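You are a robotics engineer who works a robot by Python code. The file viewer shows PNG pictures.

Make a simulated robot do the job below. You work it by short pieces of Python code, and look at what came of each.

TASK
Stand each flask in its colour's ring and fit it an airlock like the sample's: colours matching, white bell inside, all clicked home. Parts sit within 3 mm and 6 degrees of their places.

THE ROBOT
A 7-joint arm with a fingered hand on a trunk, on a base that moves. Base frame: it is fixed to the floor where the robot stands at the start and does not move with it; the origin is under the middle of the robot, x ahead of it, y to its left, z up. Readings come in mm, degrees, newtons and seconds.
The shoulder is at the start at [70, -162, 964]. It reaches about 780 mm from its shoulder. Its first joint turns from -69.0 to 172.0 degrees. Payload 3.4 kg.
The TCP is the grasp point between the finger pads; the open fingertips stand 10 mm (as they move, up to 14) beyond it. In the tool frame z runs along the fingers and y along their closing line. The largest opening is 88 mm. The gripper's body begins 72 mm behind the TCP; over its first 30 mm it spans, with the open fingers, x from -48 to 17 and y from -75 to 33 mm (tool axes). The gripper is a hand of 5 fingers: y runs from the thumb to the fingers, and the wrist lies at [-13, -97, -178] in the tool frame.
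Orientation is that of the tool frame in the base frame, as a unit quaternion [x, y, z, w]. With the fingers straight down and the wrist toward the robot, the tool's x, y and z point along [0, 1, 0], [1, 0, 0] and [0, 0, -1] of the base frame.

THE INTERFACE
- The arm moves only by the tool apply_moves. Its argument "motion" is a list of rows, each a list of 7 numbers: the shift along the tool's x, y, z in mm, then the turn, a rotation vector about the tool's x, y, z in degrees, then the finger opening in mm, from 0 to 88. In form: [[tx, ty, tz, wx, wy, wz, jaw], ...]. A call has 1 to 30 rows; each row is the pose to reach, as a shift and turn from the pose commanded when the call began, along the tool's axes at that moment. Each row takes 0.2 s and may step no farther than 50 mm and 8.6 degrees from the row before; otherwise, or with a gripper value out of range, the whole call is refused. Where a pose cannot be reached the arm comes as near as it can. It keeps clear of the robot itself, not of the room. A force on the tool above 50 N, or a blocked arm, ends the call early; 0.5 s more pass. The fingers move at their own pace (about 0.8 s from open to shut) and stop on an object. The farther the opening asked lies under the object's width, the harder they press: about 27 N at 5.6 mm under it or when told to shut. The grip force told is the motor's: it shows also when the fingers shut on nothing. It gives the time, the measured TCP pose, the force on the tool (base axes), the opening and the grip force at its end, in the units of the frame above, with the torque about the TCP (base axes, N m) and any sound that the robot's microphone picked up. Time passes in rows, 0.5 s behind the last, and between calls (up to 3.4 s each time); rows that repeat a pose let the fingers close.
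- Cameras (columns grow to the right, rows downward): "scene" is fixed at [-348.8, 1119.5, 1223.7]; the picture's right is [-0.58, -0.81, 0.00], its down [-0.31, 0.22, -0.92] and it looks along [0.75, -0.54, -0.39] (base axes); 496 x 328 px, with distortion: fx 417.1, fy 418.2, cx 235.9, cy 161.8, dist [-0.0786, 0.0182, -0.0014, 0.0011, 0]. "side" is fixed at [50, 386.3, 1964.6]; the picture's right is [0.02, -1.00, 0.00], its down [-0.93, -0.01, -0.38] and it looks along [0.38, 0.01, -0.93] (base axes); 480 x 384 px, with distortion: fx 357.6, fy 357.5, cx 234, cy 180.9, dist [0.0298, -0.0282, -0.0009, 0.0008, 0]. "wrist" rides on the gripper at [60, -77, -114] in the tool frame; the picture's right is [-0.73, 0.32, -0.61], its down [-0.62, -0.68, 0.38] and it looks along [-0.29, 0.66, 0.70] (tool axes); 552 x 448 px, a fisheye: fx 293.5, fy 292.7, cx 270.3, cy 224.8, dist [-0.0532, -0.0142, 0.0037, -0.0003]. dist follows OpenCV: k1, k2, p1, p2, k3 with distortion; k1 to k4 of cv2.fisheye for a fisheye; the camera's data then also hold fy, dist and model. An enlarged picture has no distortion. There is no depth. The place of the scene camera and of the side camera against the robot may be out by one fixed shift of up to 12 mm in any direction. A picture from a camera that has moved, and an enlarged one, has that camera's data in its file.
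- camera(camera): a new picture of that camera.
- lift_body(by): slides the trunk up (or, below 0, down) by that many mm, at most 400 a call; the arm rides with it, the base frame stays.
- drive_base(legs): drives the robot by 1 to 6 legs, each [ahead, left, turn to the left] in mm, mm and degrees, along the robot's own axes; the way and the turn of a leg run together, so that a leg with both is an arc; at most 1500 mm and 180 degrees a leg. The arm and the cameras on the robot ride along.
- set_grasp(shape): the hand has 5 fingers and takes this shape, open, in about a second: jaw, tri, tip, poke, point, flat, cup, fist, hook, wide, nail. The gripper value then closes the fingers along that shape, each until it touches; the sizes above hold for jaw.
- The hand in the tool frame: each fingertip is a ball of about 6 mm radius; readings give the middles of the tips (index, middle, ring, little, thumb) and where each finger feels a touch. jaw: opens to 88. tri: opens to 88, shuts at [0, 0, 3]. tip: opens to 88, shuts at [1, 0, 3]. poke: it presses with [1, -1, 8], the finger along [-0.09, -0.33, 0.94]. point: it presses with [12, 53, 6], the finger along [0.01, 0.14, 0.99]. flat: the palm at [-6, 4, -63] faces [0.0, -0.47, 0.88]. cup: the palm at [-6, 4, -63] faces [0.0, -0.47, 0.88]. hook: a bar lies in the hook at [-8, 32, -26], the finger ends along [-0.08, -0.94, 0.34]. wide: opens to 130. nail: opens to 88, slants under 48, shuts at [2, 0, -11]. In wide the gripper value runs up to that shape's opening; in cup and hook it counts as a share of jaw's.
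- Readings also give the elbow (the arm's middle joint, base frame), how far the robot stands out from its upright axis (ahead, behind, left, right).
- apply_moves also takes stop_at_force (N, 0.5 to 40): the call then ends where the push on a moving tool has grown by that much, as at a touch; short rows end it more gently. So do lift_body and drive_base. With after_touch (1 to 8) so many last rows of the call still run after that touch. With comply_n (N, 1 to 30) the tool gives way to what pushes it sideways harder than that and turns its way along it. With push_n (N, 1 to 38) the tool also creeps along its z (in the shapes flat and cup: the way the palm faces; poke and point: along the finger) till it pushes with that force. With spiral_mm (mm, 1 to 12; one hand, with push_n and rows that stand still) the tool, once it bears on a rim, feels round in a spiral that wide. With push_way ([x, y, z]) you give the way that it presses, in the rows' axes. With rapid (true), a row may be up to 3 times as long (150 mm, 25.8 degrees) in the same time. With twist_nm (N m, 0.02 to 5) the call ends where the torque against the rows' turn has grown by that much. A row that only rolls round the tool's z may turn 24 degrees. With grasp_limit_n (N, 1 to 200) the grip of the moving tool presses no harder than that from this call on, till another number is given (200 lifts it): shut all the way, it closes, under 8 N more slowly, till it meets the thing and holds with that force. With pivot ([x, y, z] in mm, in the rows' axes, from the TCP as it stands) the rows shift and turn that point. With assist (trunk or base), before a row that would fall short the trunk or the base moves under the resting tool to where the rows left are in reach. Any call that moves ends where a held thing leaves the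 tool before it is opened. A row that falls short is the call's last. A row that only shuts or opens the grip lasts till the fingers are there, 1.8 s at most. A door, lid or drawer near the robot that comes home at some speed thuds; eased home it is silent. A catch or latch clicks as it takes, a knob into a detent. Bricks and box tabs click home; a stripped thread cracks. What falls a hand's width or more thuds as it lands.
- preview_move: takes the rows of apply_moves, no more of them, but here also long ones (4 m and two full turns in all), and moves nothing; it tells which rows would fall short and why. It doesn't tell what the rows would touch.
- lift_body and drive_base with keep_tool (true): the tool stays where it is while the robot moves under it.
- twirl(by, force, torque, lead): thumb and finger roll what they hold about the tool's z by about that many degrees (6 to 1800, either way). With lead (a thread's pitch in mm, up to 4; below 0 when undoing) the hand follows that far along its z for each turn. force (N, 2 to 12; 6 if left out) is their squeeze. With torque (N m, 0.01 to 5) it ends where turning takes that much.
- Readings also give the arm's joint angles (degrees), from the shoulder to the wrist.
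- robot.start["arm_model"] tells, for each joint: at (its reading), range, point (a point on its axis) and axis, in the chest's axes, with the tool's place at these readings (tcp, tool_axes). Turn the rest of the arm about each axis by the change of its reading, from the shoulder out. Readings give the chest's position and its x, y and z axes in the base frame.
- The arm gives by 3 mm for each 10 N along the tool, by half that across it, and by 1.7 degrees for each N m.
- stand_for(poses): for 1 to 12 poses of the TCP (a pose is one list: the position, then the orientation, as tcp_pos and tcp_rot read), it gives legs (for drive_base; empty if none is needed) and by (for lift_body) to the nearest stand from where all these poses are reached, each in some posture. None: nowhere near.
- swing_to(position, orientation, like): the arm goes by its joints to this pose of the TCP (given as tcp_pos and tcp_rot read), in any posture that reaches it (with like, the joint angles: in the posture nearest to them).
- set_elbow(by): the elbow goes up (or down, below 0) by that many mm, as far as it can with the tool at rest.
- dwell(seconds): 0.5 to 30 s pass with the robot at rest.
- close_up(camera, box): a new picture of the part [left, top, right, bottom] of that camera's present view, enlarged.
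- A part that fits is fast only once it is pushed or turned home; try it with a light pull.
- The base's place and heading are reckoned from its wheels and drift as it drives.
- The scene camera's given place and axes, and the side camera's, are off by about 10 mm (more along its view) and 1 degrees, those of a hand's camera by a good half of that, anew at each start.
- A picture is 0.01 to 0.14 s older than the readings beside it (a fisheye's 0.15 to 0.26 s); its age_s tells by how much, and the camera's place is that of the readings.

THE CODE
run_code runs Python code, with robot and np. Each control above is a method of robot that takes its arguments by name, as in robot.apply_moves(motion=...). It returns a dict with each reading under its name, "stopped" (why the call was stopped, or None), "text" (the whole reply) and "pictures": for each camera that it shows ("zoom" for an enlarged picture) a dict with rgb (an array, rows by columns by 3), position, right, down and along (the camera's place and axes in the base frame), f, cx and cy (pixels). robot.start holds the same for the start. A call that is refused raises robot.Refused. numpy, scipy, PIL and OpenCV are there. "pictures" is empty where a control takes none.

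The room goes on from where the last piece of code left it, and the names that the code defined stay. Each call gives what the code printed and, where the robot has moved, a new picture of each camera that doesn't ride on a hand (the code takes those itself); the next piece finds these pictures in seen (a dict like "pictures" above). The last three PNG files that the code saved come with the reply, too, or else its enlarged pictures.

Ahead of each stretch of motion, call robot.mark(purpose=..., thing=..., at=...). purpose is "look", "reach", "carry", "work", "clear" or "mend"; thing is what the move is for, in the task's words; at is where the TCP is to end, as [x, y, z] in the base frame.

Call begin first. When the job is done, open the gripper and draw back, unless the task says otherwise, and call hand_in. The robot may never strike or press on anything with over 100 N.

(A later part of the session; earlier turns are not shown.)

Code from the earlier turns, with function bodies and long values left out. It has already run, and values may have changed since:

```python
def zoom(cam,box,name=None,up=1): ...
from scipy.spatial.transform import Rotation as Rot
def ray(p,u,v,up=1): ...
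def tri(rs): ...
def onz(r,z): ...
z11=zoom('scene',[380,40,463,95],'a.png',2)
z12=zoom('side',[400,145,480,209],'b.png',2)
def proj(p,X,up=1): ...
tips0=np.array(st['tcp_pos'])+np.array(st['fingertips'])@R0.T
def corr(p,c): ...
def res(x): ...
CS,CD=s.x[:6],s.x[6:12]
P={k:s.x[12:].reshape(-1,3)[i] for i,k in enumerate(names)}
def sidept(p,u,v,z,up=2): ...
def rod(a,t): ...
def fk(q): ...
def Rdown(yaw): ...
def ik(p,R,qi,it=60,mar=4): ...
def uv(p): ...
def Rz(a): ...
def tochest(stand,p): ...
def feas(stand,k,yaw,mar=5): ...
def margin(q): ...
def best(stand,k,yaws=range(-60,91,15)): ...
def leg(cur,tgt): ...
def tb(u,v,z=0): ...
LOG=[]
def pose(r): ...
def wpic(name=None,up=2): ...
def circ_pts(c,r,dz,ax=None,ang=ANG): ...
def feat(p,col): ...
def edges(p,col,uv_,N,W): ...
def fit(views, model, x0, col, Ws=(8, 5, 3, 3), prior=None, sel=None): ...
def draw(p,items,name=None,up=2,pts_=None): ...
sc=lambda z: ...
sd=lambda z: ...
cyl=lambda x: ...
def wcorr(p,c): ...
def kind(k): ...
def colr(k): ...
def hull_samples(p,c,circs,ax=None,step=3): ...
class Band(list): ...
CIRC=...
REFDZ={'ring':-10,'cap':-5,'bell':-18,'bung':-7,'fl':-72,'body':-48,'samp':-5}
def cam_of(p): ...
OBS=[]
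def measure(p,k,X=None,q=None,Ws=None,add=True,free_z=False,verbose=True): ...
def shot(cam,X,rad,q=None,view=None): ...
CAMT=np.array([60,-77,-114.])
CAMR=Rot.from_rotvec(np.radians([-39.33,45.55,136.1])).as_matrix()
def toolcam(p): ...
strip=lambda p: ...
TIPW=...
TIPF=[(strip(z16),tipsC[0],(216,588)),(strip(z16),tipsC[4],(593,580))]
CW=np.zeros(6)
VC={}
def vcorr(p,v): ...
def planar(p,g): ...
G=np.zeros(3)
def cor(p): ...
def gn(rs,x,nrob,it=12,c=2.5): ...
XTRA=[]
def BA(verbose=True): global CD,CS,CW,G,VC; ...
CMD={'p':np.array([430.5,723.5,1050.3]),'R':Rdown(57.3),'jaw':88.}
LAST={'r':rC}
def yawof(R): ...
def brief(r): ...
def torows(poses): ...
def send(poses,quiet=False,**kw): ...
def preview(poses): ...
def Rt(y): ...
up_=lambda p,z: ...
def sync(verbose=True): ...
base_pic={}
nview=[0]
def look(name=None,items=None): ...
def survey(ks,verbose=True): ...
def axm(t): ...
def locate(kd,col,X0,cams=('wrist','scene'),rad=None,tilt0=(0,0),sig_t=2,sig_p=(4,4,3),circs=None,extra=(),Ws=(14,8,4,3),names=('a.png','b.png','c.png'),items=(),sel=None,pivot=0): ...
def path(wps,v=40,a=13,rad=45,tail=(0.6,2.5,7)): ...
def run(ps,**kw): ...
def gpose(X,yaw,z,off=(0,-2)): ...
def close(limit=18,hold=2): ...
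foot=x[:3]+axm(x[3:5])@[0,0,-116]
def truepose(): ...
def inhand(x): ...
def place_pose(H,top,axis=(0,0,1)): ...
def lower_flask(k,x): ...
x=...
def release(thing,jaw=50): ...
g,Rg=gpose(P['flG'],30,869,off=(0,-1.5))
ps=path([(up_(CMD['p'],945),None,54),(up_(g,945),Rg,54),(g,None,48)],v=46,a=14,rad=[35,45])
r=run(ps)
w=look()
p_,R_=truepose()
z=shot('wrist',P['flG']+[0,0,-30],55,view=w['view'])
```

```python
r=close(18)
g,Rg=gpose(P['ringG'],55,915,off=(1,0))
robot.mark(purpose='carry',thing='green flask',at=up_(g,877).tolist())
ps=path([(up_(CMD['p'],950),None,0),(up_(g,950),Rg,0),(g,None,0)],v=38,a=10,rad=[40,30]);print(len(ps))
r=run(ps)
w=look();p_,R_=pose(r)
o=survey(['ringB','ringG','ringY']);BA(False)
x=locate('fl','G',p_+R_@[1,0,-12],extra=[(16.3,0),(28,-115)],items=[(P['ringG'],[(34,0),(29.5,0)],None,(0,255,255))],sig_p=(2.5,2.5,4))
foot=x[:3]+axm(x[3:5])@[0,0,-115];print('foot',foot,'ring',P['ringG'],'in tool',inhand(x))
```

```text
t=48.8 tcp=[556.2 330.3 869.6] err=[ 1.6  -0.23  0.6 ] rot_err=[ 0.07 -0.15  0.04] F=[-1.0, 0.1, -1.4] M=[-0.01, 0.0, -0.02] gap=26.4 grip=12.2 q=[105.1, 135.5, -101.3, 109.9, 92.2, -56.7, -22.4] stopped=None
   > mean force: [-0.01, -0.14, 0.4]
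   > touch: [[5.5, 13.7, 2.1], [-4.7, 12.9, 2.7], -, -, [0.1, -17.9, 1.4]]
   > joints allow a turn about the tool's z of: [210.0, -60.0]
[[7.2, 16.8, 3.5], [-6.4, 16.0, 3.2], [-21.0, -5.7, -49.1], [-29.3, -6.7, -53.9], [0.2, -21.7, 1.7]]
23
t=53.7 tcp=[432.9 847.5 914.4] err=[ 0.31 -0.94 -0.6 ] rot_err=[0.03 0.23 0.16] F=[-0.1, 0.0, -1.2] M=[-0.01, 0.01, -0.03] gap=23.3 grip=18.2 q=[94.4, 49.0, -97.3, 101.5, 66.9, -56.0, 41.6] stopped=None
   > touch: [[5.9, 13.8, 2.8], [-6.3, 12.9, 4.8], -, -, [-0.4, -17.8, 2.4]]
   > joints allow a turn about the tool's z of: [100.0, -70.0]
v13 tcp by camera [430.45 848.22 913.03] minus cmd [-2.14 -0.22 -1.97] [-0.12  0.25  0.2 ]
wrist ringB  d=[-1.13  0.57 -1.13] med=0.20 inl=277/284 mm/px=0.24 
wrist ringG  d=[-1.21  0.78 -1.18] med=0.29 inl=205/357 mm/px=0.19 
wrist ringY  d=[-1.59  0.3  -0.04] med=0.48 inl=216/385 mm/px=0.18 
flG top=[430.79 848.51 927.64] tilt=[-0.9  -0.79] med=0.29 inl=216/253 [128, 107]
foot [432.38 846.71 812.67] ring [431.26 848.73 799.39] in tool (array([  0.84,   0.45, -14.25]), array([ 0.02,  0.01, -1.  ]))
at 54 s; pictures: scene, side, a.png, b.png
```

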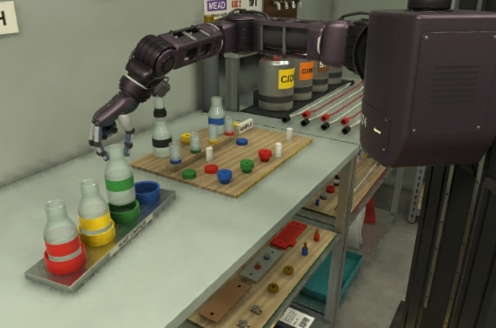

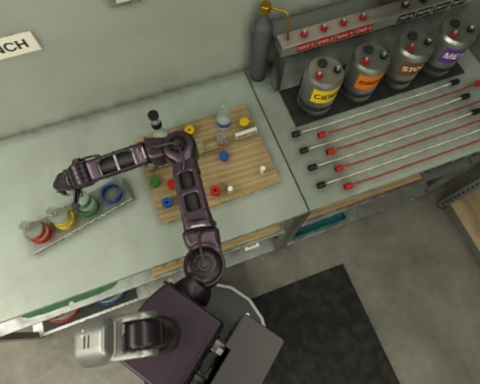

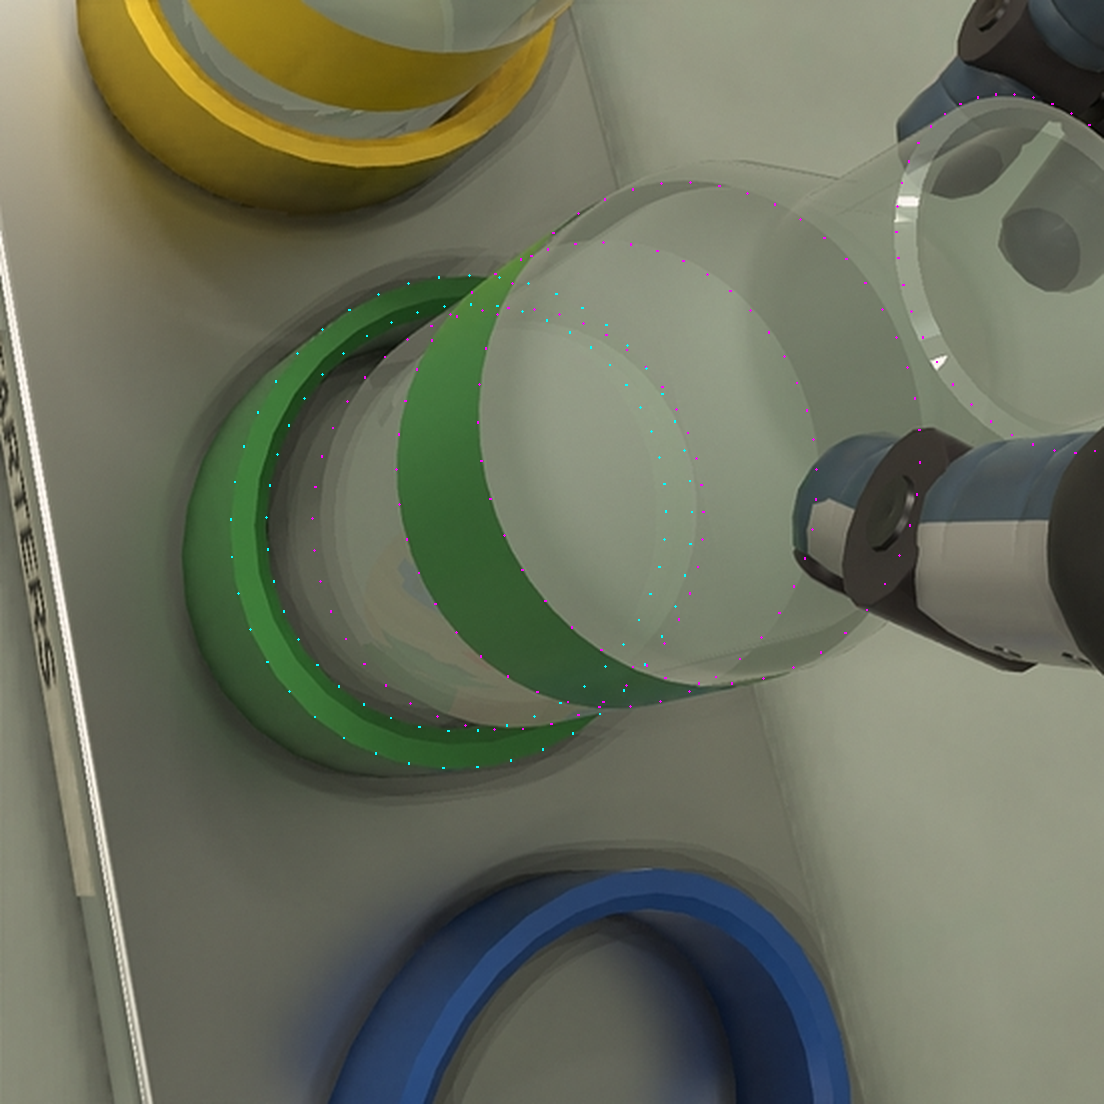

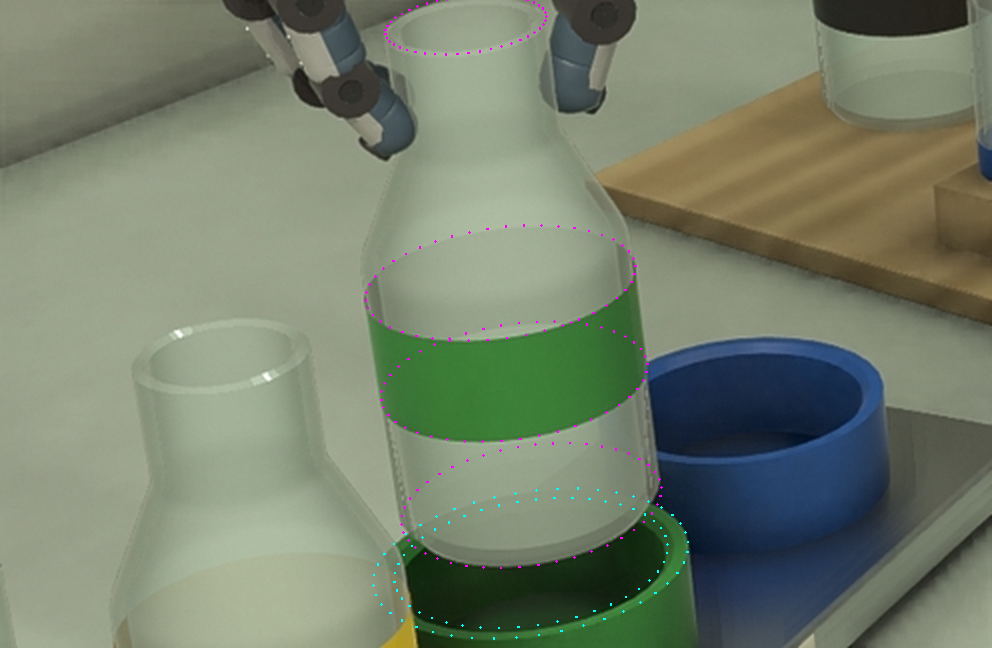

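```python
def lower_flask(k,x):
    H=inhand(x);g,Rg=place_pose(H,up_(P['ring'+k],P['ring'+k][2]+91.2));h=CMD['p'][2]-g[2]
    ps=[((CMD['p']+g+[0,0,h])/2-[0,0,1],Rot.from_rotvec(Rot.from_matrix(Rg@CMD['R'].T).as_rotvec()/2).as_matrix()@CMD['R'],0)]
    ps+=[(g+[0,0,s],Rg,0) for s in (h-4,h-8,25,20,15,10,5.5,2,0) if s<=h-4]
    r=send(ps,stop_at_force=5)
    if r['stopped']: sync()
    return r
r=lower_flask('G',x)
assert not r['stopped'] and abs(pose(r)[0][2]-CMD['p'][2])<4
release('green flask')
g,Rg=gpose(P['flB'],-3,869,off=(0,-1.5))
robot.mark(purpose='reach',thing='blue flask',at=g.tolist())
ps=path([(up_(CMD['p'],945),None,54),(tb(295,290,945),Rt(22),54),(up_(g,940),Rg,54),(g,None,48)],v=46,a=14,rad=[35,100,45]);print(len(ps))
r=run(ps);print('to target',pose(r)[0]-g)
w=look()
survey(['bungY','flB','bodyR','bodyY','bell2']);BA(False)
p_,R_=truepose();print('in tool',R_.T@(P['flB']-p_),'true-cmd',p_-CMD['p'])
z=shot('wrist',P['flB']+[0,0,-30],55,view=w['view']);draw(cor(z),[(P['flB'],CIRC['fl']+[(16.3,0),(13,0)],None)],'a.png')
```

```text
t=56.0 tcp=[431.9 850.  879.1] err=[0.17 1.73 2.78] rot_err=[0.18 0.06 0.16] F=[-0.4, -0.2, 3.0] M=[0.02, 0.02, -0.04] gap=23.0 grip=17.8 q=[89.1, 49.1, -97.5, 100.6, 62.0, -51.5, 43.4] stopped=None
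   > touch: [[6.6, 14.0, 3.3], [-6.2, 13.3, 4.8], -, -, [-1.3, -16.9, 2.0]]
   > joints allow a turn about the tool's z of: [110.0, -80.0]
t=57.5 tcp=[431.7 849.6 876. ] err=[-0.03  1.33 -0.32] rot_err=[0.19 0.18 0.16] F=[1.2, 0.6, 0.4] M=[0.0, -0.02, 0.0] gap=49.0 grip=0.0 q=[88.9, 49.1, -97.5, 100.4, 62.0, -51.4, 43.4] stopped=None
   > mean force: [-0.01, 0.17, 1.05]
   > joints allow a turn about the tool's z of: [110.0, -80.0]
22
t=62.3 tcp=[766.3 379.  870.7] err=[ 2.79 -9.44  1.7 ] rot_err=[-0.89 -0.06  0.12] F=[1.0, -0.2, -0.2] M=[-0.03, 0.0, 0.02] gap=48.2 grip=0.1 q=[82.5, 96.3, -93.4, 66.5, 85.6, -42.6, 13.5] stopped=None
   > joints allow a turn about the tool's z of: [80.0, -20.0]
to target [ 2.79 -9.44  1.7 ]
v14 tcp by camera [764.85 380.35 870.97] minus cmd [ 1.34 -8.09  1.97] [-0.74 -0.02  0.04]
wrist bungY  d=[-2.08 -0.84  3.52] med=0.30 inl=133/171 mm/px=0.21 
wrist flB    d=[-1.87  0.33  2.37] med=0.17 inl=188/201 mm/px=0.13 
wrist bodyR  d=[-1.57  1.01 12.57] med=0.16 inl=47/72 mm/px=0.15 
wrist bodyY  d=[-0.33 -1.94  8.93] med=0.34 inl=115/137 mm/px=0.12 
wrist bell2  d=[-0.66 -0.78  2.57] med=0.21 inl=89/285 mm/px=0.11 BAD
in tool [  8.57  -1.39 -13.57] true-cmd [ 1.85 -8.23  1.14]
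at 62 s; pictures: scene, side, a.png
```

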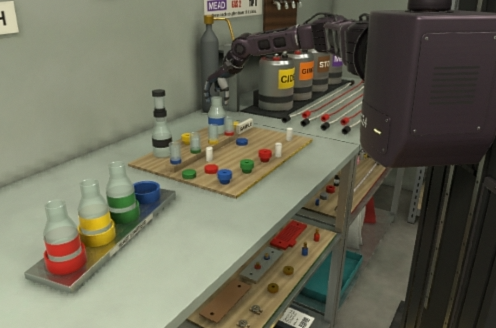

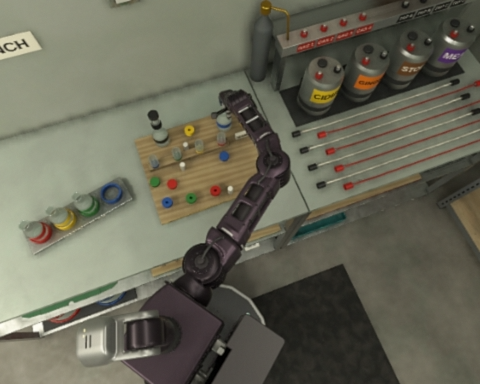

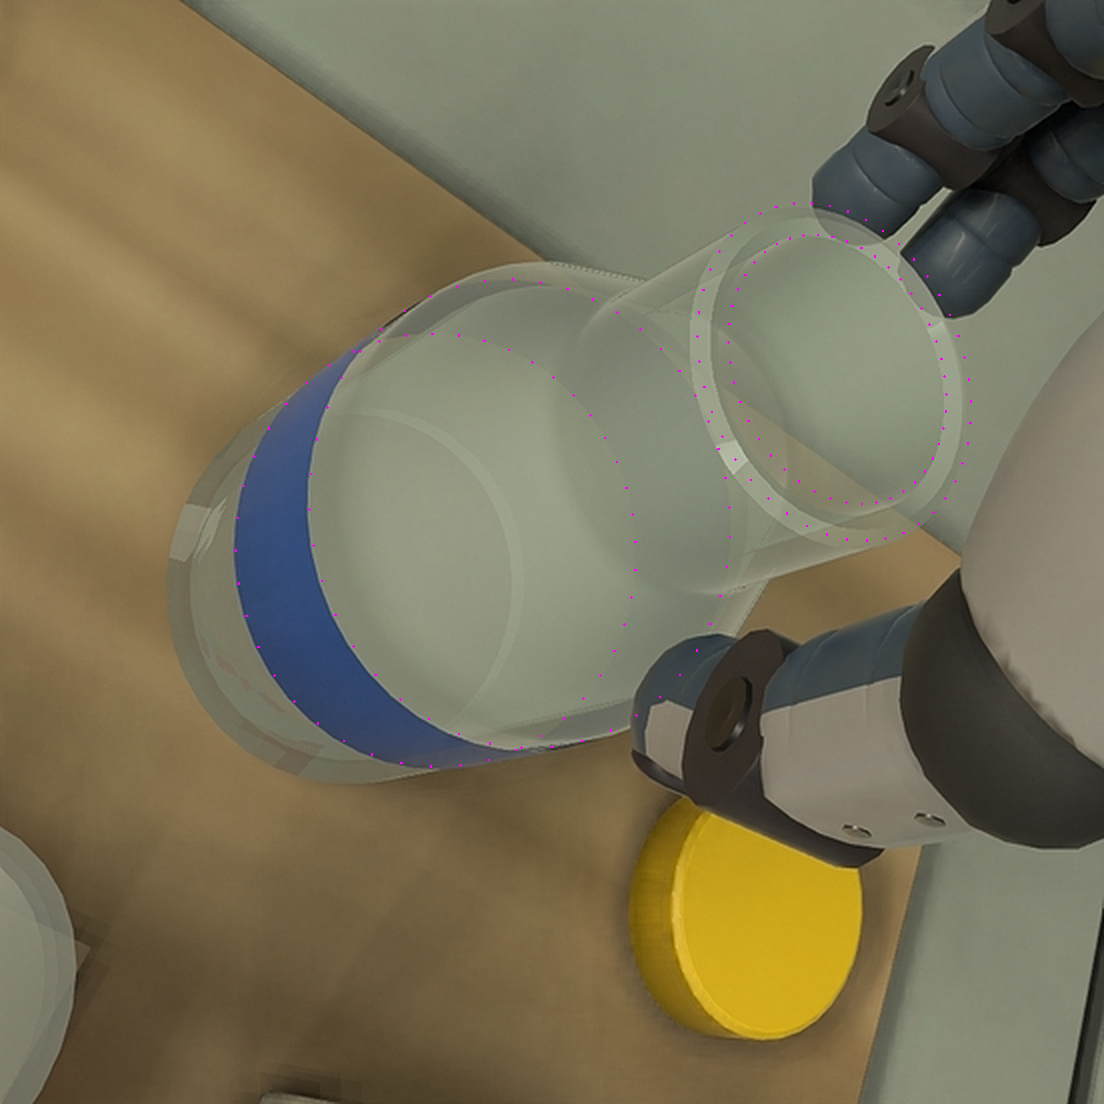

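```python
print(r['text'])
for t in LOG[-8:]:
    print([l for l in t.split('\n') if l.startswith(('chest','robot x'))])
sync()
```

```text
clock: 62.3
tcp_pos: [766.3, 379.0, 870.7]
tcp_rot: [0.589, 0.808, -0.006, 0.005]
contact_force: [1.0, -0.2, -0.2]
moment: [-0.03, 0.0, 0.02]
finger_gap: 48.2
gripper_force: 0.1
shape: tri
fingertips: [[6.5, 29.6, 3.2], [-7.2, 30.1, 3.3], [-20.9, -5.9, -46.2], [-29.5, -7.0, -52.7], [0.1, -31.2, 2.3]]
joint angles: [82.5, 96.3, -93.4, 66.5, 85.6, -42.6, 13.5]
elbow: [402.3, 245.2, 1102.8]
joints allow a turn about the tool's z of: [80.0, -20.0]
trunk travel left (down, up): [-592.0, 348.0]
robot x, y, heading: [-29.8, 449.0, 56.7]
stands out: [423.0, 260.0, 260.0, 757.0]
chest position: [5.9, 453.0, 1112.3]
chest axes: [[0.5446, 0.8384, -0.0214], [-0.8381, 0.545, 0.0242], [0.032, 0.0047, 0.9995]]
['robot x, y, heading: [-29.8, 449.0, 56.7]', 'chest position: [4.5, 454.7, 1112.5]', 'chest axes: [[0.5447, 0.8384, -0.0223], [-0.8381, 0.5451, 0.0226], [0.0311, 0.0064, 0.9995]]']
['robot x, y, heading: [-29.8, 449.0, 56.7]', 'chest position: [4.4, 454.8, 1112.5]', 'chest axes: [[0.5446, 0.8384, -0.0223], [-0.8381, 0.5451, 0.0225], [0.031, 0.0065, 0.9995]]']
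['robot x, y, heading: [-29.8, 449.0, 56.7]', 'chest position: [2.9, 451.6, 1110.0]', 'chest axes: [[0.5447, 0.8384, -0.0191], [-0.8381, 0.5451, 0.0223], [0.0291, 0.0038, 0.9996]]']
['robot x, y, heading: [-29.8, 449.0, 56.7]', 'chest position: [3.0, 451.6, 1110.0]', 'chest axes: [[0.5448, 0.8384, -0.0191], [-0.8381, 0.5451, 0.0224], [0.0292, 0.0038, 0.9996]]']
['robot x, y, heading: [-29.8, 449.0, 56.7]', 'chest position: [4.9, 455.3, 1112.9]', 'chest axes: [[0.5446, 0.8384, -0.0225], [-0.8381, 0.545, 0.023], [0.0316, 0.0064, 0.9995]]']
['robot x, y, heading: [-29.8, 449.0, 56.7]', 'chest position: [5.0, 454.3, 1113.7]', 'chest axes: [[0.5446, 0.8384, -0.0219], [-0.8381, 0.545, 0.0228], [0.0311, 0.0059, 0.9995]]']
['robot x, y, heading: [-29.8, 449.0, 56.7]', 'chest position: [5.4, 454.6, 1113.6]', 'chest axes: [[0.5447, 0.8384, -0.0223], [-0.8381, 0.5451, 0.023], [0.0314, 0.0062, 0.9995]]']
['robot x, y, heading: [-29.8, 449.0, 56.7]', 'chest position: [5.9, 453.0, 1112.3]', 'chest axes: [[0.5446, 0.8384, -0.0214], [-0.8381, 0.545, 0.0242], [0.032, 0.0047, 0.9995]]']
sync: dp [0.04 0.02 0.97] dR [-0.06 -0.09  0.01] rms 0.56
at 62 s; pictures: scene, side
```

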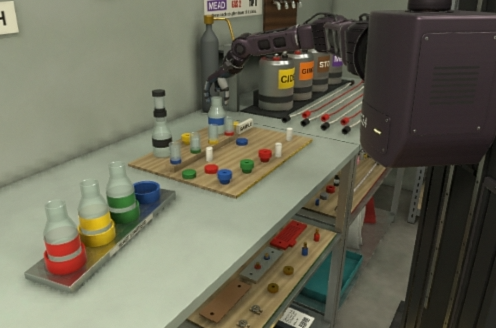

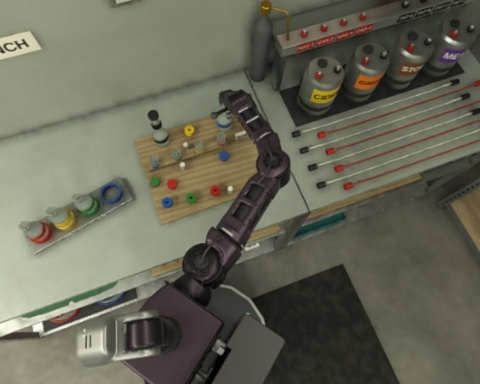

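```python
r=robot.dwell(seconds=1.0);LAST['r']=r;brief(r);print(r['elbow'],r['chest position'])
w=look()
```

```text
t=63.3 tcp=[762.9 385.  869.5] err=[-0.64 -3.46 -0.47] rot_err=[ 0.21  0.68 -0.14] F=[-0.1, 0.0, 0.5] M=[0.0, -0.03, 0.02] gap=48.2 grip=0.0 q=[82.3, 96.2, -93.4, 67.1, 86.0, -42.6, 14.6] stopped=None
   > mean force: [-0.26, -0.19, -0.1]
[402.3, 245.2, 1102.8] [5.9, 453.0, 1112.3]
v15 tcp by camera [763.05 385.1  868.95] minus cmd [-0.49 -3.36 -1.02] [ 0.21  0.63 -0.29]
at 63 s; pictures: scene, side
```

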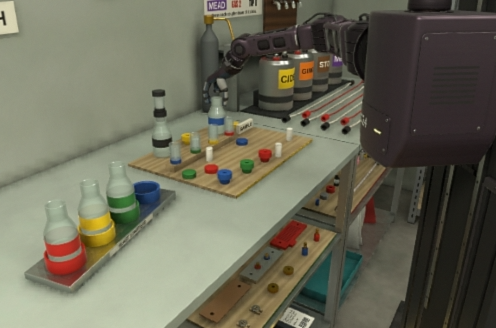

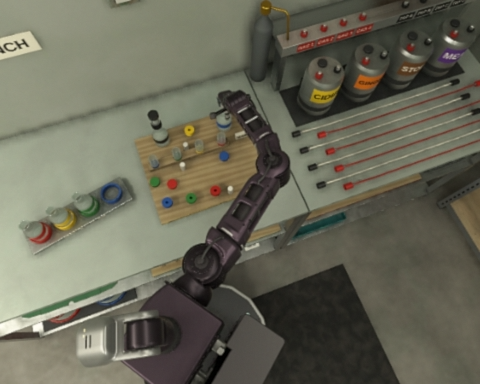

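```python
g,Rg=gpose(P['flB'],-3,869,off=(0,-1.5))
r=send([(g+[0,1.5,0],Rg,44),(g+[0,1.5,0],Rg,40)])
p_,R_=pose(r);print('flask in tool',R_.T@(P['flB']-p_))
```

```text
t=65.0 tcp=[761.6 388.3 870. ] err=[-1.25 -1.79  1.  ] rot_err=[ 0.09  0.51 -0.04] F=[0.2, 0.4, -0.2] M=[0.0, -0.02, -0.01] gap=39.5 grip=0.2 q=[82.3, 96.2, -93.3, 68.1, 84.9, -42.8, 15.9] stopped=None
   > joints allow a turn about the tool's z of: [80.0, -30.0]
flask in tool [ -0.05  -0.33 -13.6 ]
at 65 s; pictures: scene, side
```

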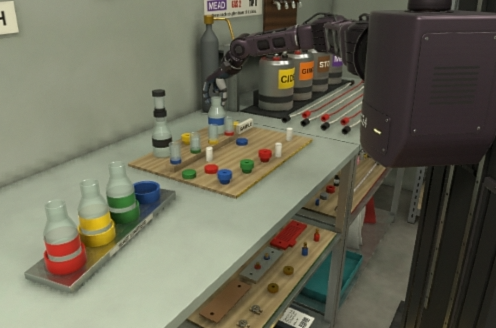

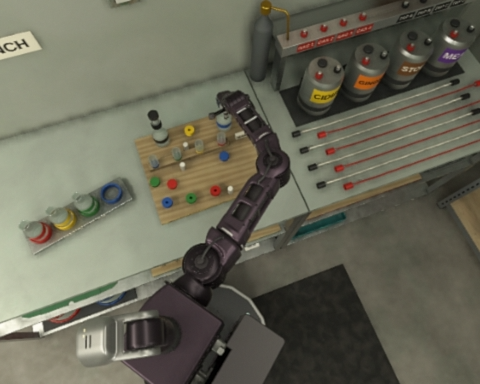

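```python
r=close(18)
g,Rg=gpose(P['ringB'],55,915,off=(1,0))
robot.mark(purpose='carry',thing='blue flask',at=up_(g,877).tolist())
ps=path([(up_(CMD['p'],972),None,0),(tb(285,260,972),Rt(25),0),(up_(g,955),Rg,0),(g,None,0)],v=36,a=10,rad=[30,100,30]);print(len(ps))
r=run(ps)
w=look();p_,R_=pose(r)
o=survey(['ringB','ringG','capG','bungB']);BA(False)
x=locate('fl','B',p_+R_@[1,0,-12],extra=[(16.3,0),(28,-115)],items=[(P['ringB'],[(34,0),(29.5,0)],None,(0,255,255))],sig_p=(2.5,2.5,4))
foot=x[:3]+axm(x[3:5])@[0,0,-115];print('foot',foot,'ring',P['ringB'],'in tool',inhand(x),truepose()[0]-CMD['p'])
```

```text
t=66.5 tcp=[761.4 388.4 869.7] err=[-1.45 -1.69  0.7 ] rot_err=[ 0.09  0.51 -0.04] F=[0.2, -0.7, -0.1] M=[0.01, -0.05, 0.03] gap=24.9 grip=17.9 q=[82.2, 96.2, -93.3, 68.2, 84.9, -42.7, 15.9] stopped=None
   > mean force: [-0.26, 0.1, 0.17]
   > touch: [[5.9, 12.9, 2.6], [-7.6, 13.8, 3.1], -, -, [-0.6, -17.4, 1.5]]
   > joints allow a turn about the tool's z of: [80.0, -30.0]
[[7.2, 15.7, 3.1], [-8.3, 17.1, 2.5], [-21.2, -6.4, -50.2], [-30.3, -6.0, -55.2], [-0.1, -21.2, 2.1]]
24
t=72.4 tcp=[477.8 777.1 915.1] err=[-1.01  0.98  0.1 ] rot_err=[ 0.07  0.57 -0.06] F=[-0.3, 0.6, -1.7] M=[-0.01, -0.03, -0.01] gap=21.8 grip=17.8 q=[88.9, 63.7, -89.1, 107.6, 70.2, -57.0, 30.5] stopped=None
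   > touch: [[6.3, 12.6, 2.7], [-6.4, 13.7, 2.4], -, -, [0.1, -17.4, 1.9]]
   > joints allow a turn about the tool's z of: [110.0, -70.0]
v16 tcp by camera [479.07 776.3  914.46] minus cmd [ 0.25  0.18 -0.54] [ 0.07  0.31 -0.03]
wrist ringB  d=[ 2.68 -1.01 -0.45] med=0.26 inl=226/353 mm/px=0.19 
wrist ringG  d=[ 2.67 -0.5  -0.86] med=0.32 inl=211/377 mm/px=0.18 
wrist capG   d=[ 0.89 -0.11  2.68] med=0.16 inl=158/251 mm/px=0.17 
Traceback (most recent call last):
  File "code43", line 8, in <module>
    o=survey(['ringB','ringG','capG','bungB']);BA(False)
  File "code25", line 6, in survey
    kd=kind(k);z=shot('wrist',P[k]+[0,0,REFDZ[kd]],{'ring':50,'fl':45}.get(kd,30),view=w['view']);out[k]=z
                 ~~~~^^^^^^^^^^^^^^^^^^^^^^^^^^^^^^^^^^^^^^^^^^^^^^^^^^^^^^^^^^^^^^^^^^^^^^^^^^^^
  File "code17", line 58, in shot
    z=robot.close_up(camera=cam,box=[int(round(v)) for v in b])['pictures']['zoom'];z['cam']=cam;z['view']=view;return z
      ~~~~~~~~~~~~~~^^^^^^^^^^^^^^^^^^^^^^^^^^^^^^^^^^^^^^^^^^^
Refused: 450 is not a number from 0 to 448
at 72 s; pictures: scene, side, 191_zoom.png, 192_zoom.png, 193_zoom.png
```

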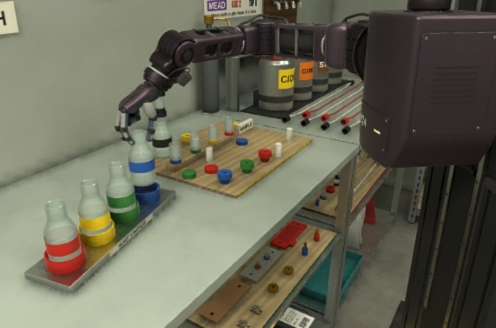

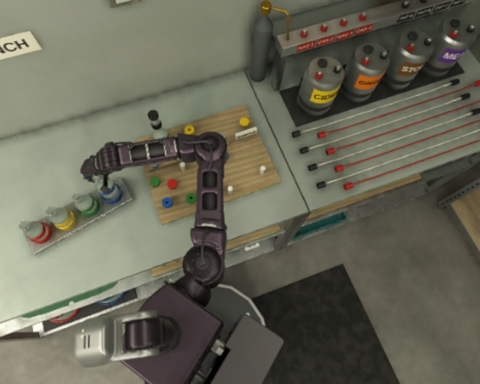

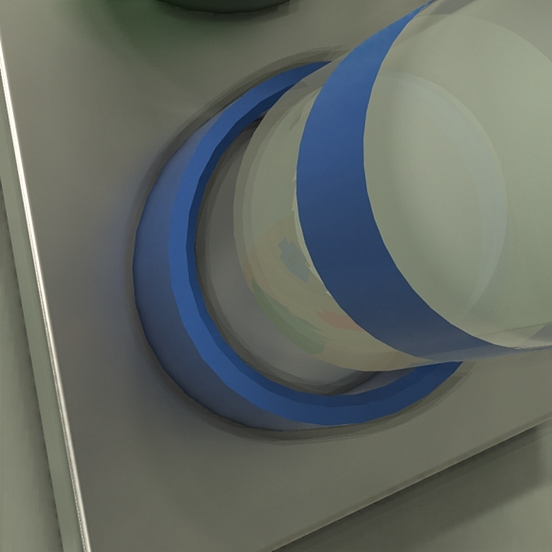

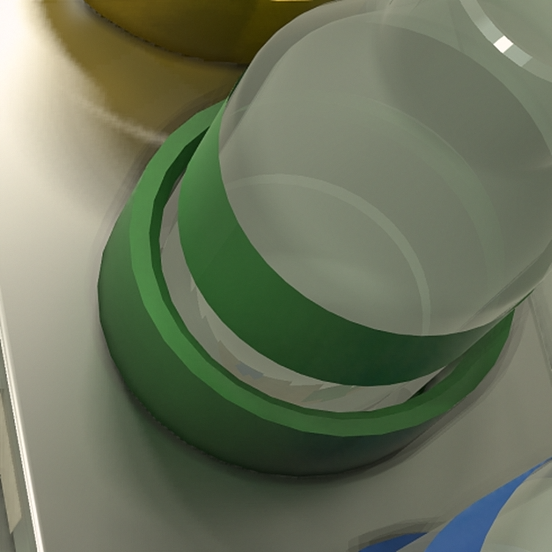

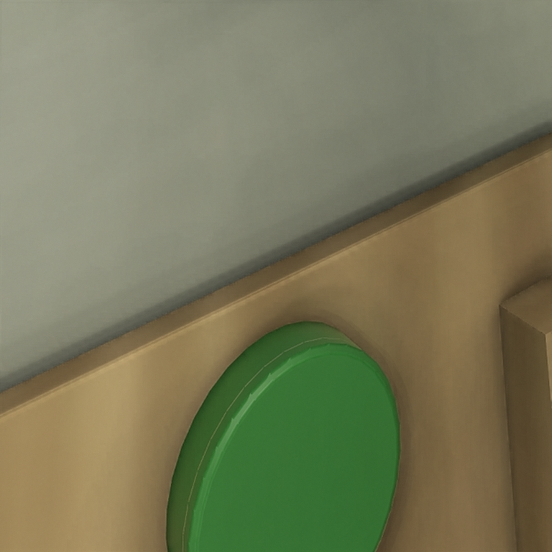

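```python
import inspect
VP={}
def look(name=None,items=None):
    nview[0]+=1;v='v%d'%nview[0]
    w=robot.camera(camera='wrist')['pictures']['wrist'];w['cam']='wrist';w['view']=v;base_pic['wrist']=w
    M=np.stack([w['right'],w['down'],w['along']],1);Rc=M@CAMR.T;pc=w['position']-Rc@CAMT
    p_,R_=pose(LAST['r']);VP[v]=np.r_[(p_+R_@CAMT-w['position'])/2,np.degrees(Rot.from_matrix(R_@Rc.T).as_rotvec())/2];VC[v]=VP[v].copy()
    print(v,'mean pose minus cmd',truepose()[0]-CMD['p'])
    if name: draw(cor(w),[(P[k],CIRC[kind(k)]+([(16,0)] if kind(k)=='fl' else []),None) for k in (items or P)],name)
    return w
def survey(ks,verbose=True):
    w=base_pic['wrist'];out={}
    for k in ks:
        kd=kind(k);u=proj(cor(w),P[k]+[0,0,REFDZ[kd]])[0]
        if not(20<u[0]<532 and 20<u[1]<428): print(k,'out of view');continue
        z=shot('wrist',P[k]+[0,0,REFDZ[kd]],{'ring':50,'fl':45}.get(kd,30),view=w['view']);out[k]=z
        measure(z,k,verbose=verbose)
    return out
def BA(verbose=True):
    global CS,CD,CW,G
    ks=sorted({o['k'] for o in OBS});views=sorted({o['p']['view'] for o in OBS if o['p']['cam']=='wrist'})
    x0=np.r_[CS,CD,CW,G,np.concatenate([VC.get(v,np.zeros(6)) for v in views]),np.concatenate([P[k] for k in ks])]
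    nv=len(views);grp={}
    for i,k in enumerate(ks): grp.setdefault(kind(k)+('*' if '@' in k else ''),[]).append(i)
    ki=np.array([ks.index(o['k']) for o in OBS]);dz=np.array([[0,0,REFDZ[kind(o['k'])]] for o in OBS])
    D=[];SG=[]
    for o in OBS:
        p=o['p'];d=ray(p,*o['u'])[1];M=np.stack([p['right'],p['down'],p['along']],1);dc=np.linalg.solve(M,d);dc/=np.linalg.norm(dc);D.append(dc)
        SG.append(o['sig']/p['f']*(dc[2] if 'dist' not in p else 1)*(1.6 if p['cam']=='wrist' else 1))
    D=np.array(D);SG=np.array(SG);E1=np.cross(D,[0,1,0]);E1/=np.linalg.norm(E1,axis=1)[:,None];E2=np.cross(D,E1)
    POS=np.array([o['p']['position'] for o in OBS]);MM=np.array([np.stack([o['p']['right'],o['p']['down'],o['p']['along']],1) for o in OBS])
    isw=np.array([o['p']['cam']=='wrist' for o in OBS]);ci=np.array([2+views.index(o['p']['view']) if o['p']['cam']=='wrist' else int(o['p']['cam']=='side') for o in OBS])
    vp=np.array([VP.get(v,np.zeros(6)) for v in views]);vs=np.array([[10,10,.7,.1,.1,1] if v=='A' else ([.65]*3+[.07]*3 if v in VP else [.95]*3+[.1]*3) for v in views])
    t11=[(strip(p),ic,i,u) for p,ic,i,u in((z11,0,0,(224,447)),(z11,0,4,(527,499)),(z12,1,0,(215,272)),(z12,1,4,(305,618)))];c0=np.array([500,600,0.])
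    def rs(x):
        cs,cd,cw,g_=x[:6],x[6:12],x[12:18],x[18:21];vc=x[21:21+6*nv].reshape(-1,6);X=x[21+6*nv:].reshape(-1,3)
        A=np.vstack([cs,cd,vc]);RR=Rot.from_rotvec(np.radians(A[:,3:])).as_matrix();pos=POS+A[ci,:3];M=RR[ci]@MM
        pos[isw]+=M[isw]@cw[:3];M[isw]=M[isw]@Rot.from_rotvec(np.radians(cw[3:])).as_matrix()
        Rg=Rz(g_[2]);pos[~isw]=(pos[~isw]-c0)@Rg.T+c0+[g_[0],g_[1],0];M[~isw]=Rg@M[~isw]
        c=np.einsum('ni,nij->nj',X[ki]+dz-pos,M);c/=np.linalg.norm(c,axis=1)[:,None]
        r=[np.stack([(c*E1).sum(1)/SG,(c*E2).sum(1)/SG],1).ravel()]
        for g in grp.values():
            if len(g)>1: r.append((X[g,2]-X[g,2].mean())/0.1)
        for p,t,u in TIPW: r.append((proj(wcorr(p,cw),t,2)[0]-u)/p['f']/2*160/1.0)
        for p,t,u in TIPF: r.append((proj(planar(corr(p,cs),g_),t,2)[0]-u)/p['f']/2*900/1.5)
        for p,ic,i,u in t11: r.append((proj(corr(p,(cs,cd)[ic]),tips0[i],2)[0]-u)/p['f']/2*1400/2.5)
        for c in(cs,cd): r.append(np.r_[c[:3]/10,c[3:]/0.8])
        r.append(np.r_[cw[:3]/3.5,cw[3:]/0.5]);r.append(g_/[20,20,2]);r.append(((vc-vp)/vs).ravel())
        for f in XTRA: r.append(f(dict(zip(ks,X)),cw))
        return np.concatenate(r)
    x,r,C=gn(rs,x0,2*len(OBS))
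    CS,CD,CW,G=x[:6],x[6:12],x[12:18],x[18:21];VC.update({v:x[21+6*i:27+6*i] for i,v in enumerate(views)})
    for i,k in enumerate(ks): P[k]=x[21+6*nv:].reshape(-1,3)[i].copy()
    sg=np.sqrt(np.diag(C))
    if verbose:
        print('chi2',(r**2).sum().round(1),'n',len(r),'par',len(x));print('CS',CS,'\nCD',CD,'\nCW',CW,sg[12:18],'\nG',G)
        if verbose>1:
            for v in views: print(v,VC[v])
        e=np.abs(r[:2*len(OBS)]).reshape(-1,2).max(1)
        print('worst',[(OBS[i]['p']['cam'],OBS[i]['p'].get('view'),OBS[i]['k'],float(e[i].round(1))) for i in np.argsort(-e)[:6]])
        print('sigma',ks[0],sg[21+6*nv:24+6*nv])
BA(2)
p_,R_=truepose()
x=locate('fl','B',p_+R_@[1,0,-12],extra=[(16.3,0),(28,-115)],items=[(P['ringB'],[(34,0),(29.5,0)],None,(0,255,255))],sig_p=(2.5,2.5,4))
foot=x[:3]+axm(x[3:5])@[0,0,-115];print('foot',foot,'ring',P['ringB'],'in tool',inhand(x),truepose()[0]-CMD['p'])
```

```text
chi2 146.6 n 339 par 156
CS [ 19.3  -16.33  -6.65   0.4    0.38  -0.08] 
CD [ -6.05 -10.02   3.01  -1.03   0.29   0.03] 
CW [ 0.62 -0.6  -7.51  0.32 -0.13 -0.21] [0.48 0.47 0.82 0.08 0.09 0.07] 
G [ 11.3  -12.69  -1.07]
A [-1.67 -4.34  0.36 -0.   -0.04  0.12]
C [ 0.16 -0.01 -1.64 -0.12  0.07 -0.  ]
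v10 [-0.38  0.4   0.58  0.02  0.01  0.02]
v12 [-0.65 -0.63 -0.76 -0.07  0.03 -0.01]
v13 [ 1.16 -0.58  0.48 -0.02 -0.06 -0.03]
v14 [ 0.56 -0.35 -0.86 -0.03 -0.03 -0.03]
v16 [-1.82  0.68  0.22  0.01  0.07  0.06]
v2 [-0.07 -0.04  2.21  0.25 -0.04  0.01]
v3 [ 0.41  0.08  0.24  0.   -0.02 -0.  ]
v6 [ 0.05 -0.92  0.27 -0.05 -0.01 -0.02]
worst [('scene', None, 'ringY', 4.1), ('wrist', 'v2', 'bell2', 1.9), ('wrist', 'A', 'flY', 1.8), ('wrist', 'A', 'ringY', 1.4), ('wrist', 'A', 'ringG', 1.4), ('side', None, 'bodyR', 1.4)]
sigma bell1 [0.79 0.54 0.83]
flB top=[479.86 776.31 930.73] tilt=[0.43 1.68] med=0.22 inl=232/255 [125, 111]
foot [476.48 777.16 815.79] ring [478.14 776.08 799.86] in tool (array([ -2.8 ,  -0.04, -16.16]), array([-0.02, -0.  , -1.  ])) [-1.77  0.94 -0.4 ]
at 72 s; pictures: a.png, b.png
```

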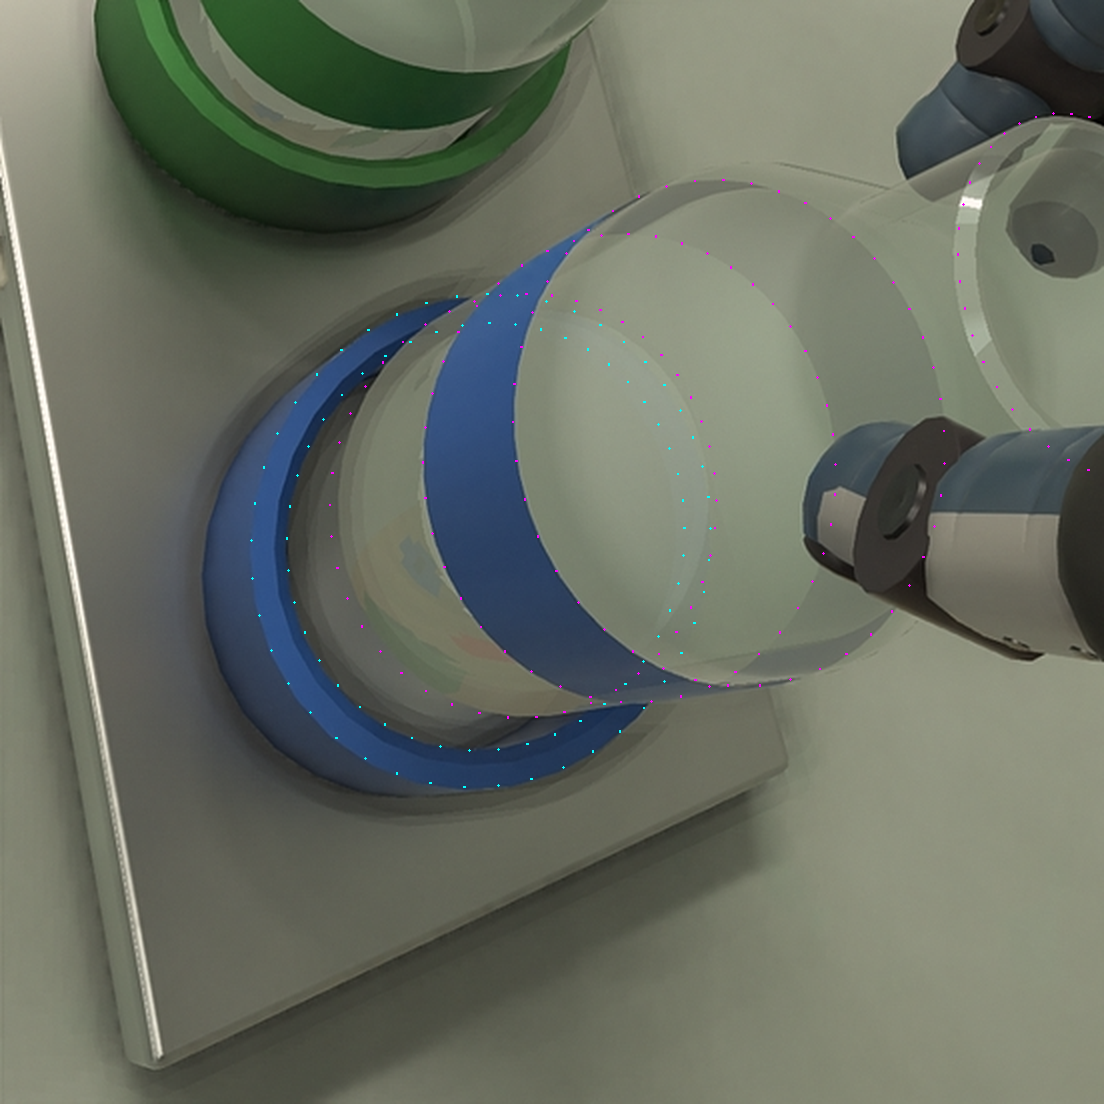

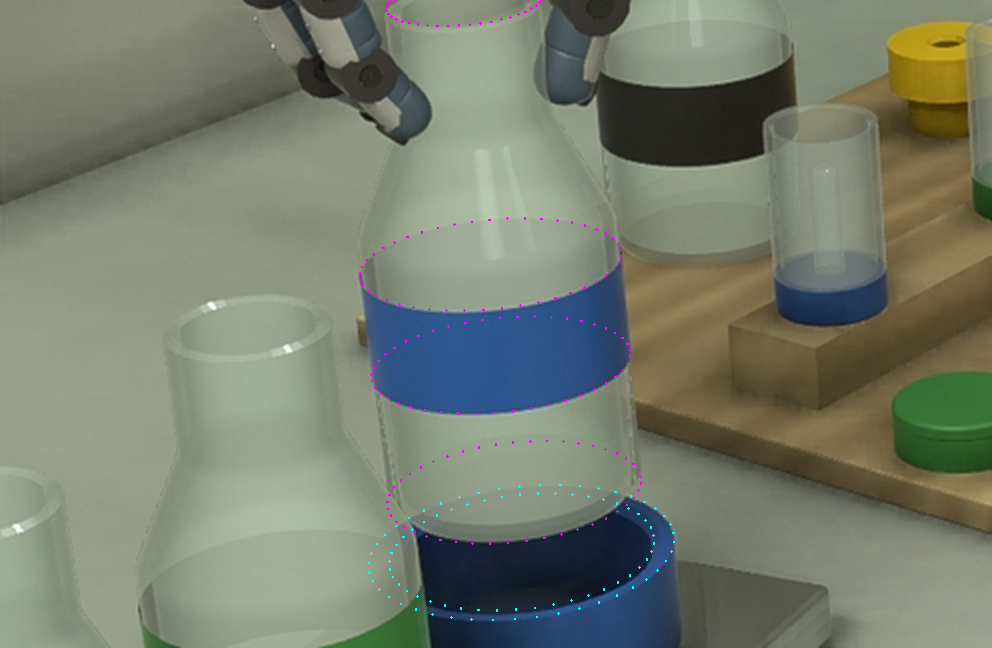

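```python
r=lower_flask('B',x)
assert not r['stopped'] and abs(pose(r)[0][2]-CMD['p'][2])<4
release('blue flask')
print(P['bungR'])
g,Rg=gpose(P['bungR'],38,P['bungR'][2]-3.5,off=(0,-1.2))
robot.mark(purpose='reach',thing='red bung',at=g.tolist())
ps=path([(up_(CMD['p'],935),None,54),(up_(g,900),Rg,54),(g,None,52)],v=40,a=13,rad=[30,60]);print(len(ps))
r=run(ps)
w=look()
survey(['bungR','bungG','capR','bell1','capB','bodyG','bodyY'])
for c in 'RYGB':
    k='fl@'+c;P[k]=up_(P['ring'+c],P['ring'+c][2]+91.3)
    for cam in('scene','side'):
        z=shot(cam,P[k]+[0,0,-60],65);measure(z,k,Ws=(5,4,3,3))
BA()
p_,R_=truepose();print('in tool',R_.T@(P['bungR']-p_),'true-cmd',p_-CMD['p'])
for c in 'RYGB': print(c,P['fl@'+c],P['fl@'+c]-P['ring'+c])
z=shot('wrist',P['bungR']+[0,0,-10],40,view=w['view']);draw(cor(z),[(P['bungR'],CIRC['bung']+[(4,0),(12.3,-27)],None)],'a.png')
X=(P['fl@Y']+P['fl@G'])/2+[0,0,-50]
for cam,n in(('scene','b.png'),('side','c.png')):
    z=shot(cam,X,165);draw(cor(z),[(P['fl@'+c],CIRC['fl']+[(16.3,0)],None) for c in 'RYGB'],n)
```

```text
t=75.0 tcp=[474.8 776.3 876.6] err=[-1.   -0.42  1.76] rot_err=[0.23 0.39 0.17] F=[1.0, -0.6, 3.0] M=[0.02, -0.01, 0.0] gap=21.6 grip=18.2 q=[83.6, 63.0, -90.2, 107.7, 63.2, -53.2, 33.5] stopped=None
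   > touch: [[6.6, 13.5, 2.9], [-5.8, 14.1, 4.0], -, -, [-0.1, -16.5, 2.0]]
   > joints allow a turn about the tool's z of: [110.0, -80.0]
t=77.3 tcp=[475.3 776.8 876.9] err=[-0.5   0.08  2.06] rot_err=[0.25 0.51 0.16] F=[0.1, 0.9, -0.5] M=[0.04, 0.0, -0.01] gap=50.1 grip=0.0 q=[83.7, 63.0, -90.2, 107.6, 63.5, -53.4, 33.3] stopped=None
   > mean force: [-0.37, 0.12, 0.01]
   > joints allow a turn about the tool's z of: [110.0, -80.0]
[488.61 415.54 795.81]
19
t=81.5 tcp=[489.  414.5 792.5] err=[-0.24 -2.07  0.19] rot_err=[0.03 0.11 0.2 ] F=[-0.1, 0.1, 0.4] M=[-0.03, 0.01, -0.04] gap=52.1 grip=0.0 q=[88.6, 126.2, -119.2, 123.8, 71.6, -26.5, -0.3] stopped=None
   > joints allow a turn about the tool's z of: [0.0, 0.0]
v17 mean pose minus cmd [ 0.24 -1.25 -0.09]
wrist bungR  d=[-0.38  0.19  1.55] med=0.19 inl=208/319 mm/px=0.11 
wrist bungG  d=[ 1.4   2.07 -0.68] med=0.41 inl=164/297 mm/px=0.11 
wrist capR   d=[-1.67 -3.16  3.35] med=0.39 inl=152/185 mm/px=0.16 
wrist bell1  d=[-3.66 -3.24  3.09] med=0.07 inl=168/226 mm/px=0.16 
wrist capB   d=[ 23.65  -0.21 -14.45] med=0.58 inl=46/135 mm/px=0.19 BAD
wrist bodyG  d=[-2.46 -1.95  2.76] med=0.15 inl=44/111 mm/px=0.18 BAD
wrist bodyY  d=[ 1.04 -2.36  0.19] med=0.24 inl=6/108 mm/px=0.18 BAD
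scene fl@R   d=[ 4.96 -0.86 -3.07] med=0.19 inl=109/130 mm/px=0.33 
side  fl@R   d=[  4.61  11.09 -22.14] med=0.37 inl=73/96 mm/px=0.51 
scene fl@Y   d=[ 3.05 -1.09 -2.08] med=0.20 inl=87/119 mm/px=0.35 
side  fl@Y   d=[  3.3    7.05 -16.36] med=0.17 inl=72/95 mm/px=0.52 
scene fl@G   d=[ 8.19 -2.32 -4.56] med=0.20 inl=98/119 mm/px=0.35 
side  fl@G   d=[  7.97  11.12 -27.13] med=0.37 inl=70/91 mm/px=0.53 
scene fl@B   d=[ 9.07 -4.1  -3.88] med=0.20 inl=91/118 mm/px=0.36 
side  fl@B   d=[  7.35   5.71 -19.04] med=0.31 inl=73/91 mm/px=0.54 
chi2 195.5 n 373 par 174
CS [ 19.38 -17.33  -7.27   0.39   0.36  -0.06] 
CD [ -3.66 -10.73   4.14  -1.01   0.43   0.05] 
CW [ 0.64 -0.59 -7.72  0.34 -0.14 -0.24] [0.46 0.46 0.81 0.08 0.09 0.07] 
G [ 11.99 -12.51  -1.07]
worst [('scene', None, 'ringY', 5.9), ('side', None, 'ringY', 2.6), ('scene', None, 'ringG', 2.4), ('side', None, 'ringG', 1.8), ('wrist', 'A', 'flY', 1.7), ('wrist', 'v2', 'bell2', 1.7)]
sigma bell1 [0.75 0.51 0.78]
in tool [ 0.82  0.33 -4.29] true-cmd [-0.1  -1.55 -0.42]
R [337.45 992.68 891.7 ] [-0.62 -0.27 91.36]
Y [383.58 920.33 891.7 ] [-1.18 -0.37 91.36]
G [430.59 848.65 891.66] [-0.71  0.35 91.29]
B [478.53 775.26 891.73] [ 0.5  -0.76 91.43]
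at 82 s; pictures: scene, side, a.png, b.png, c.png
```

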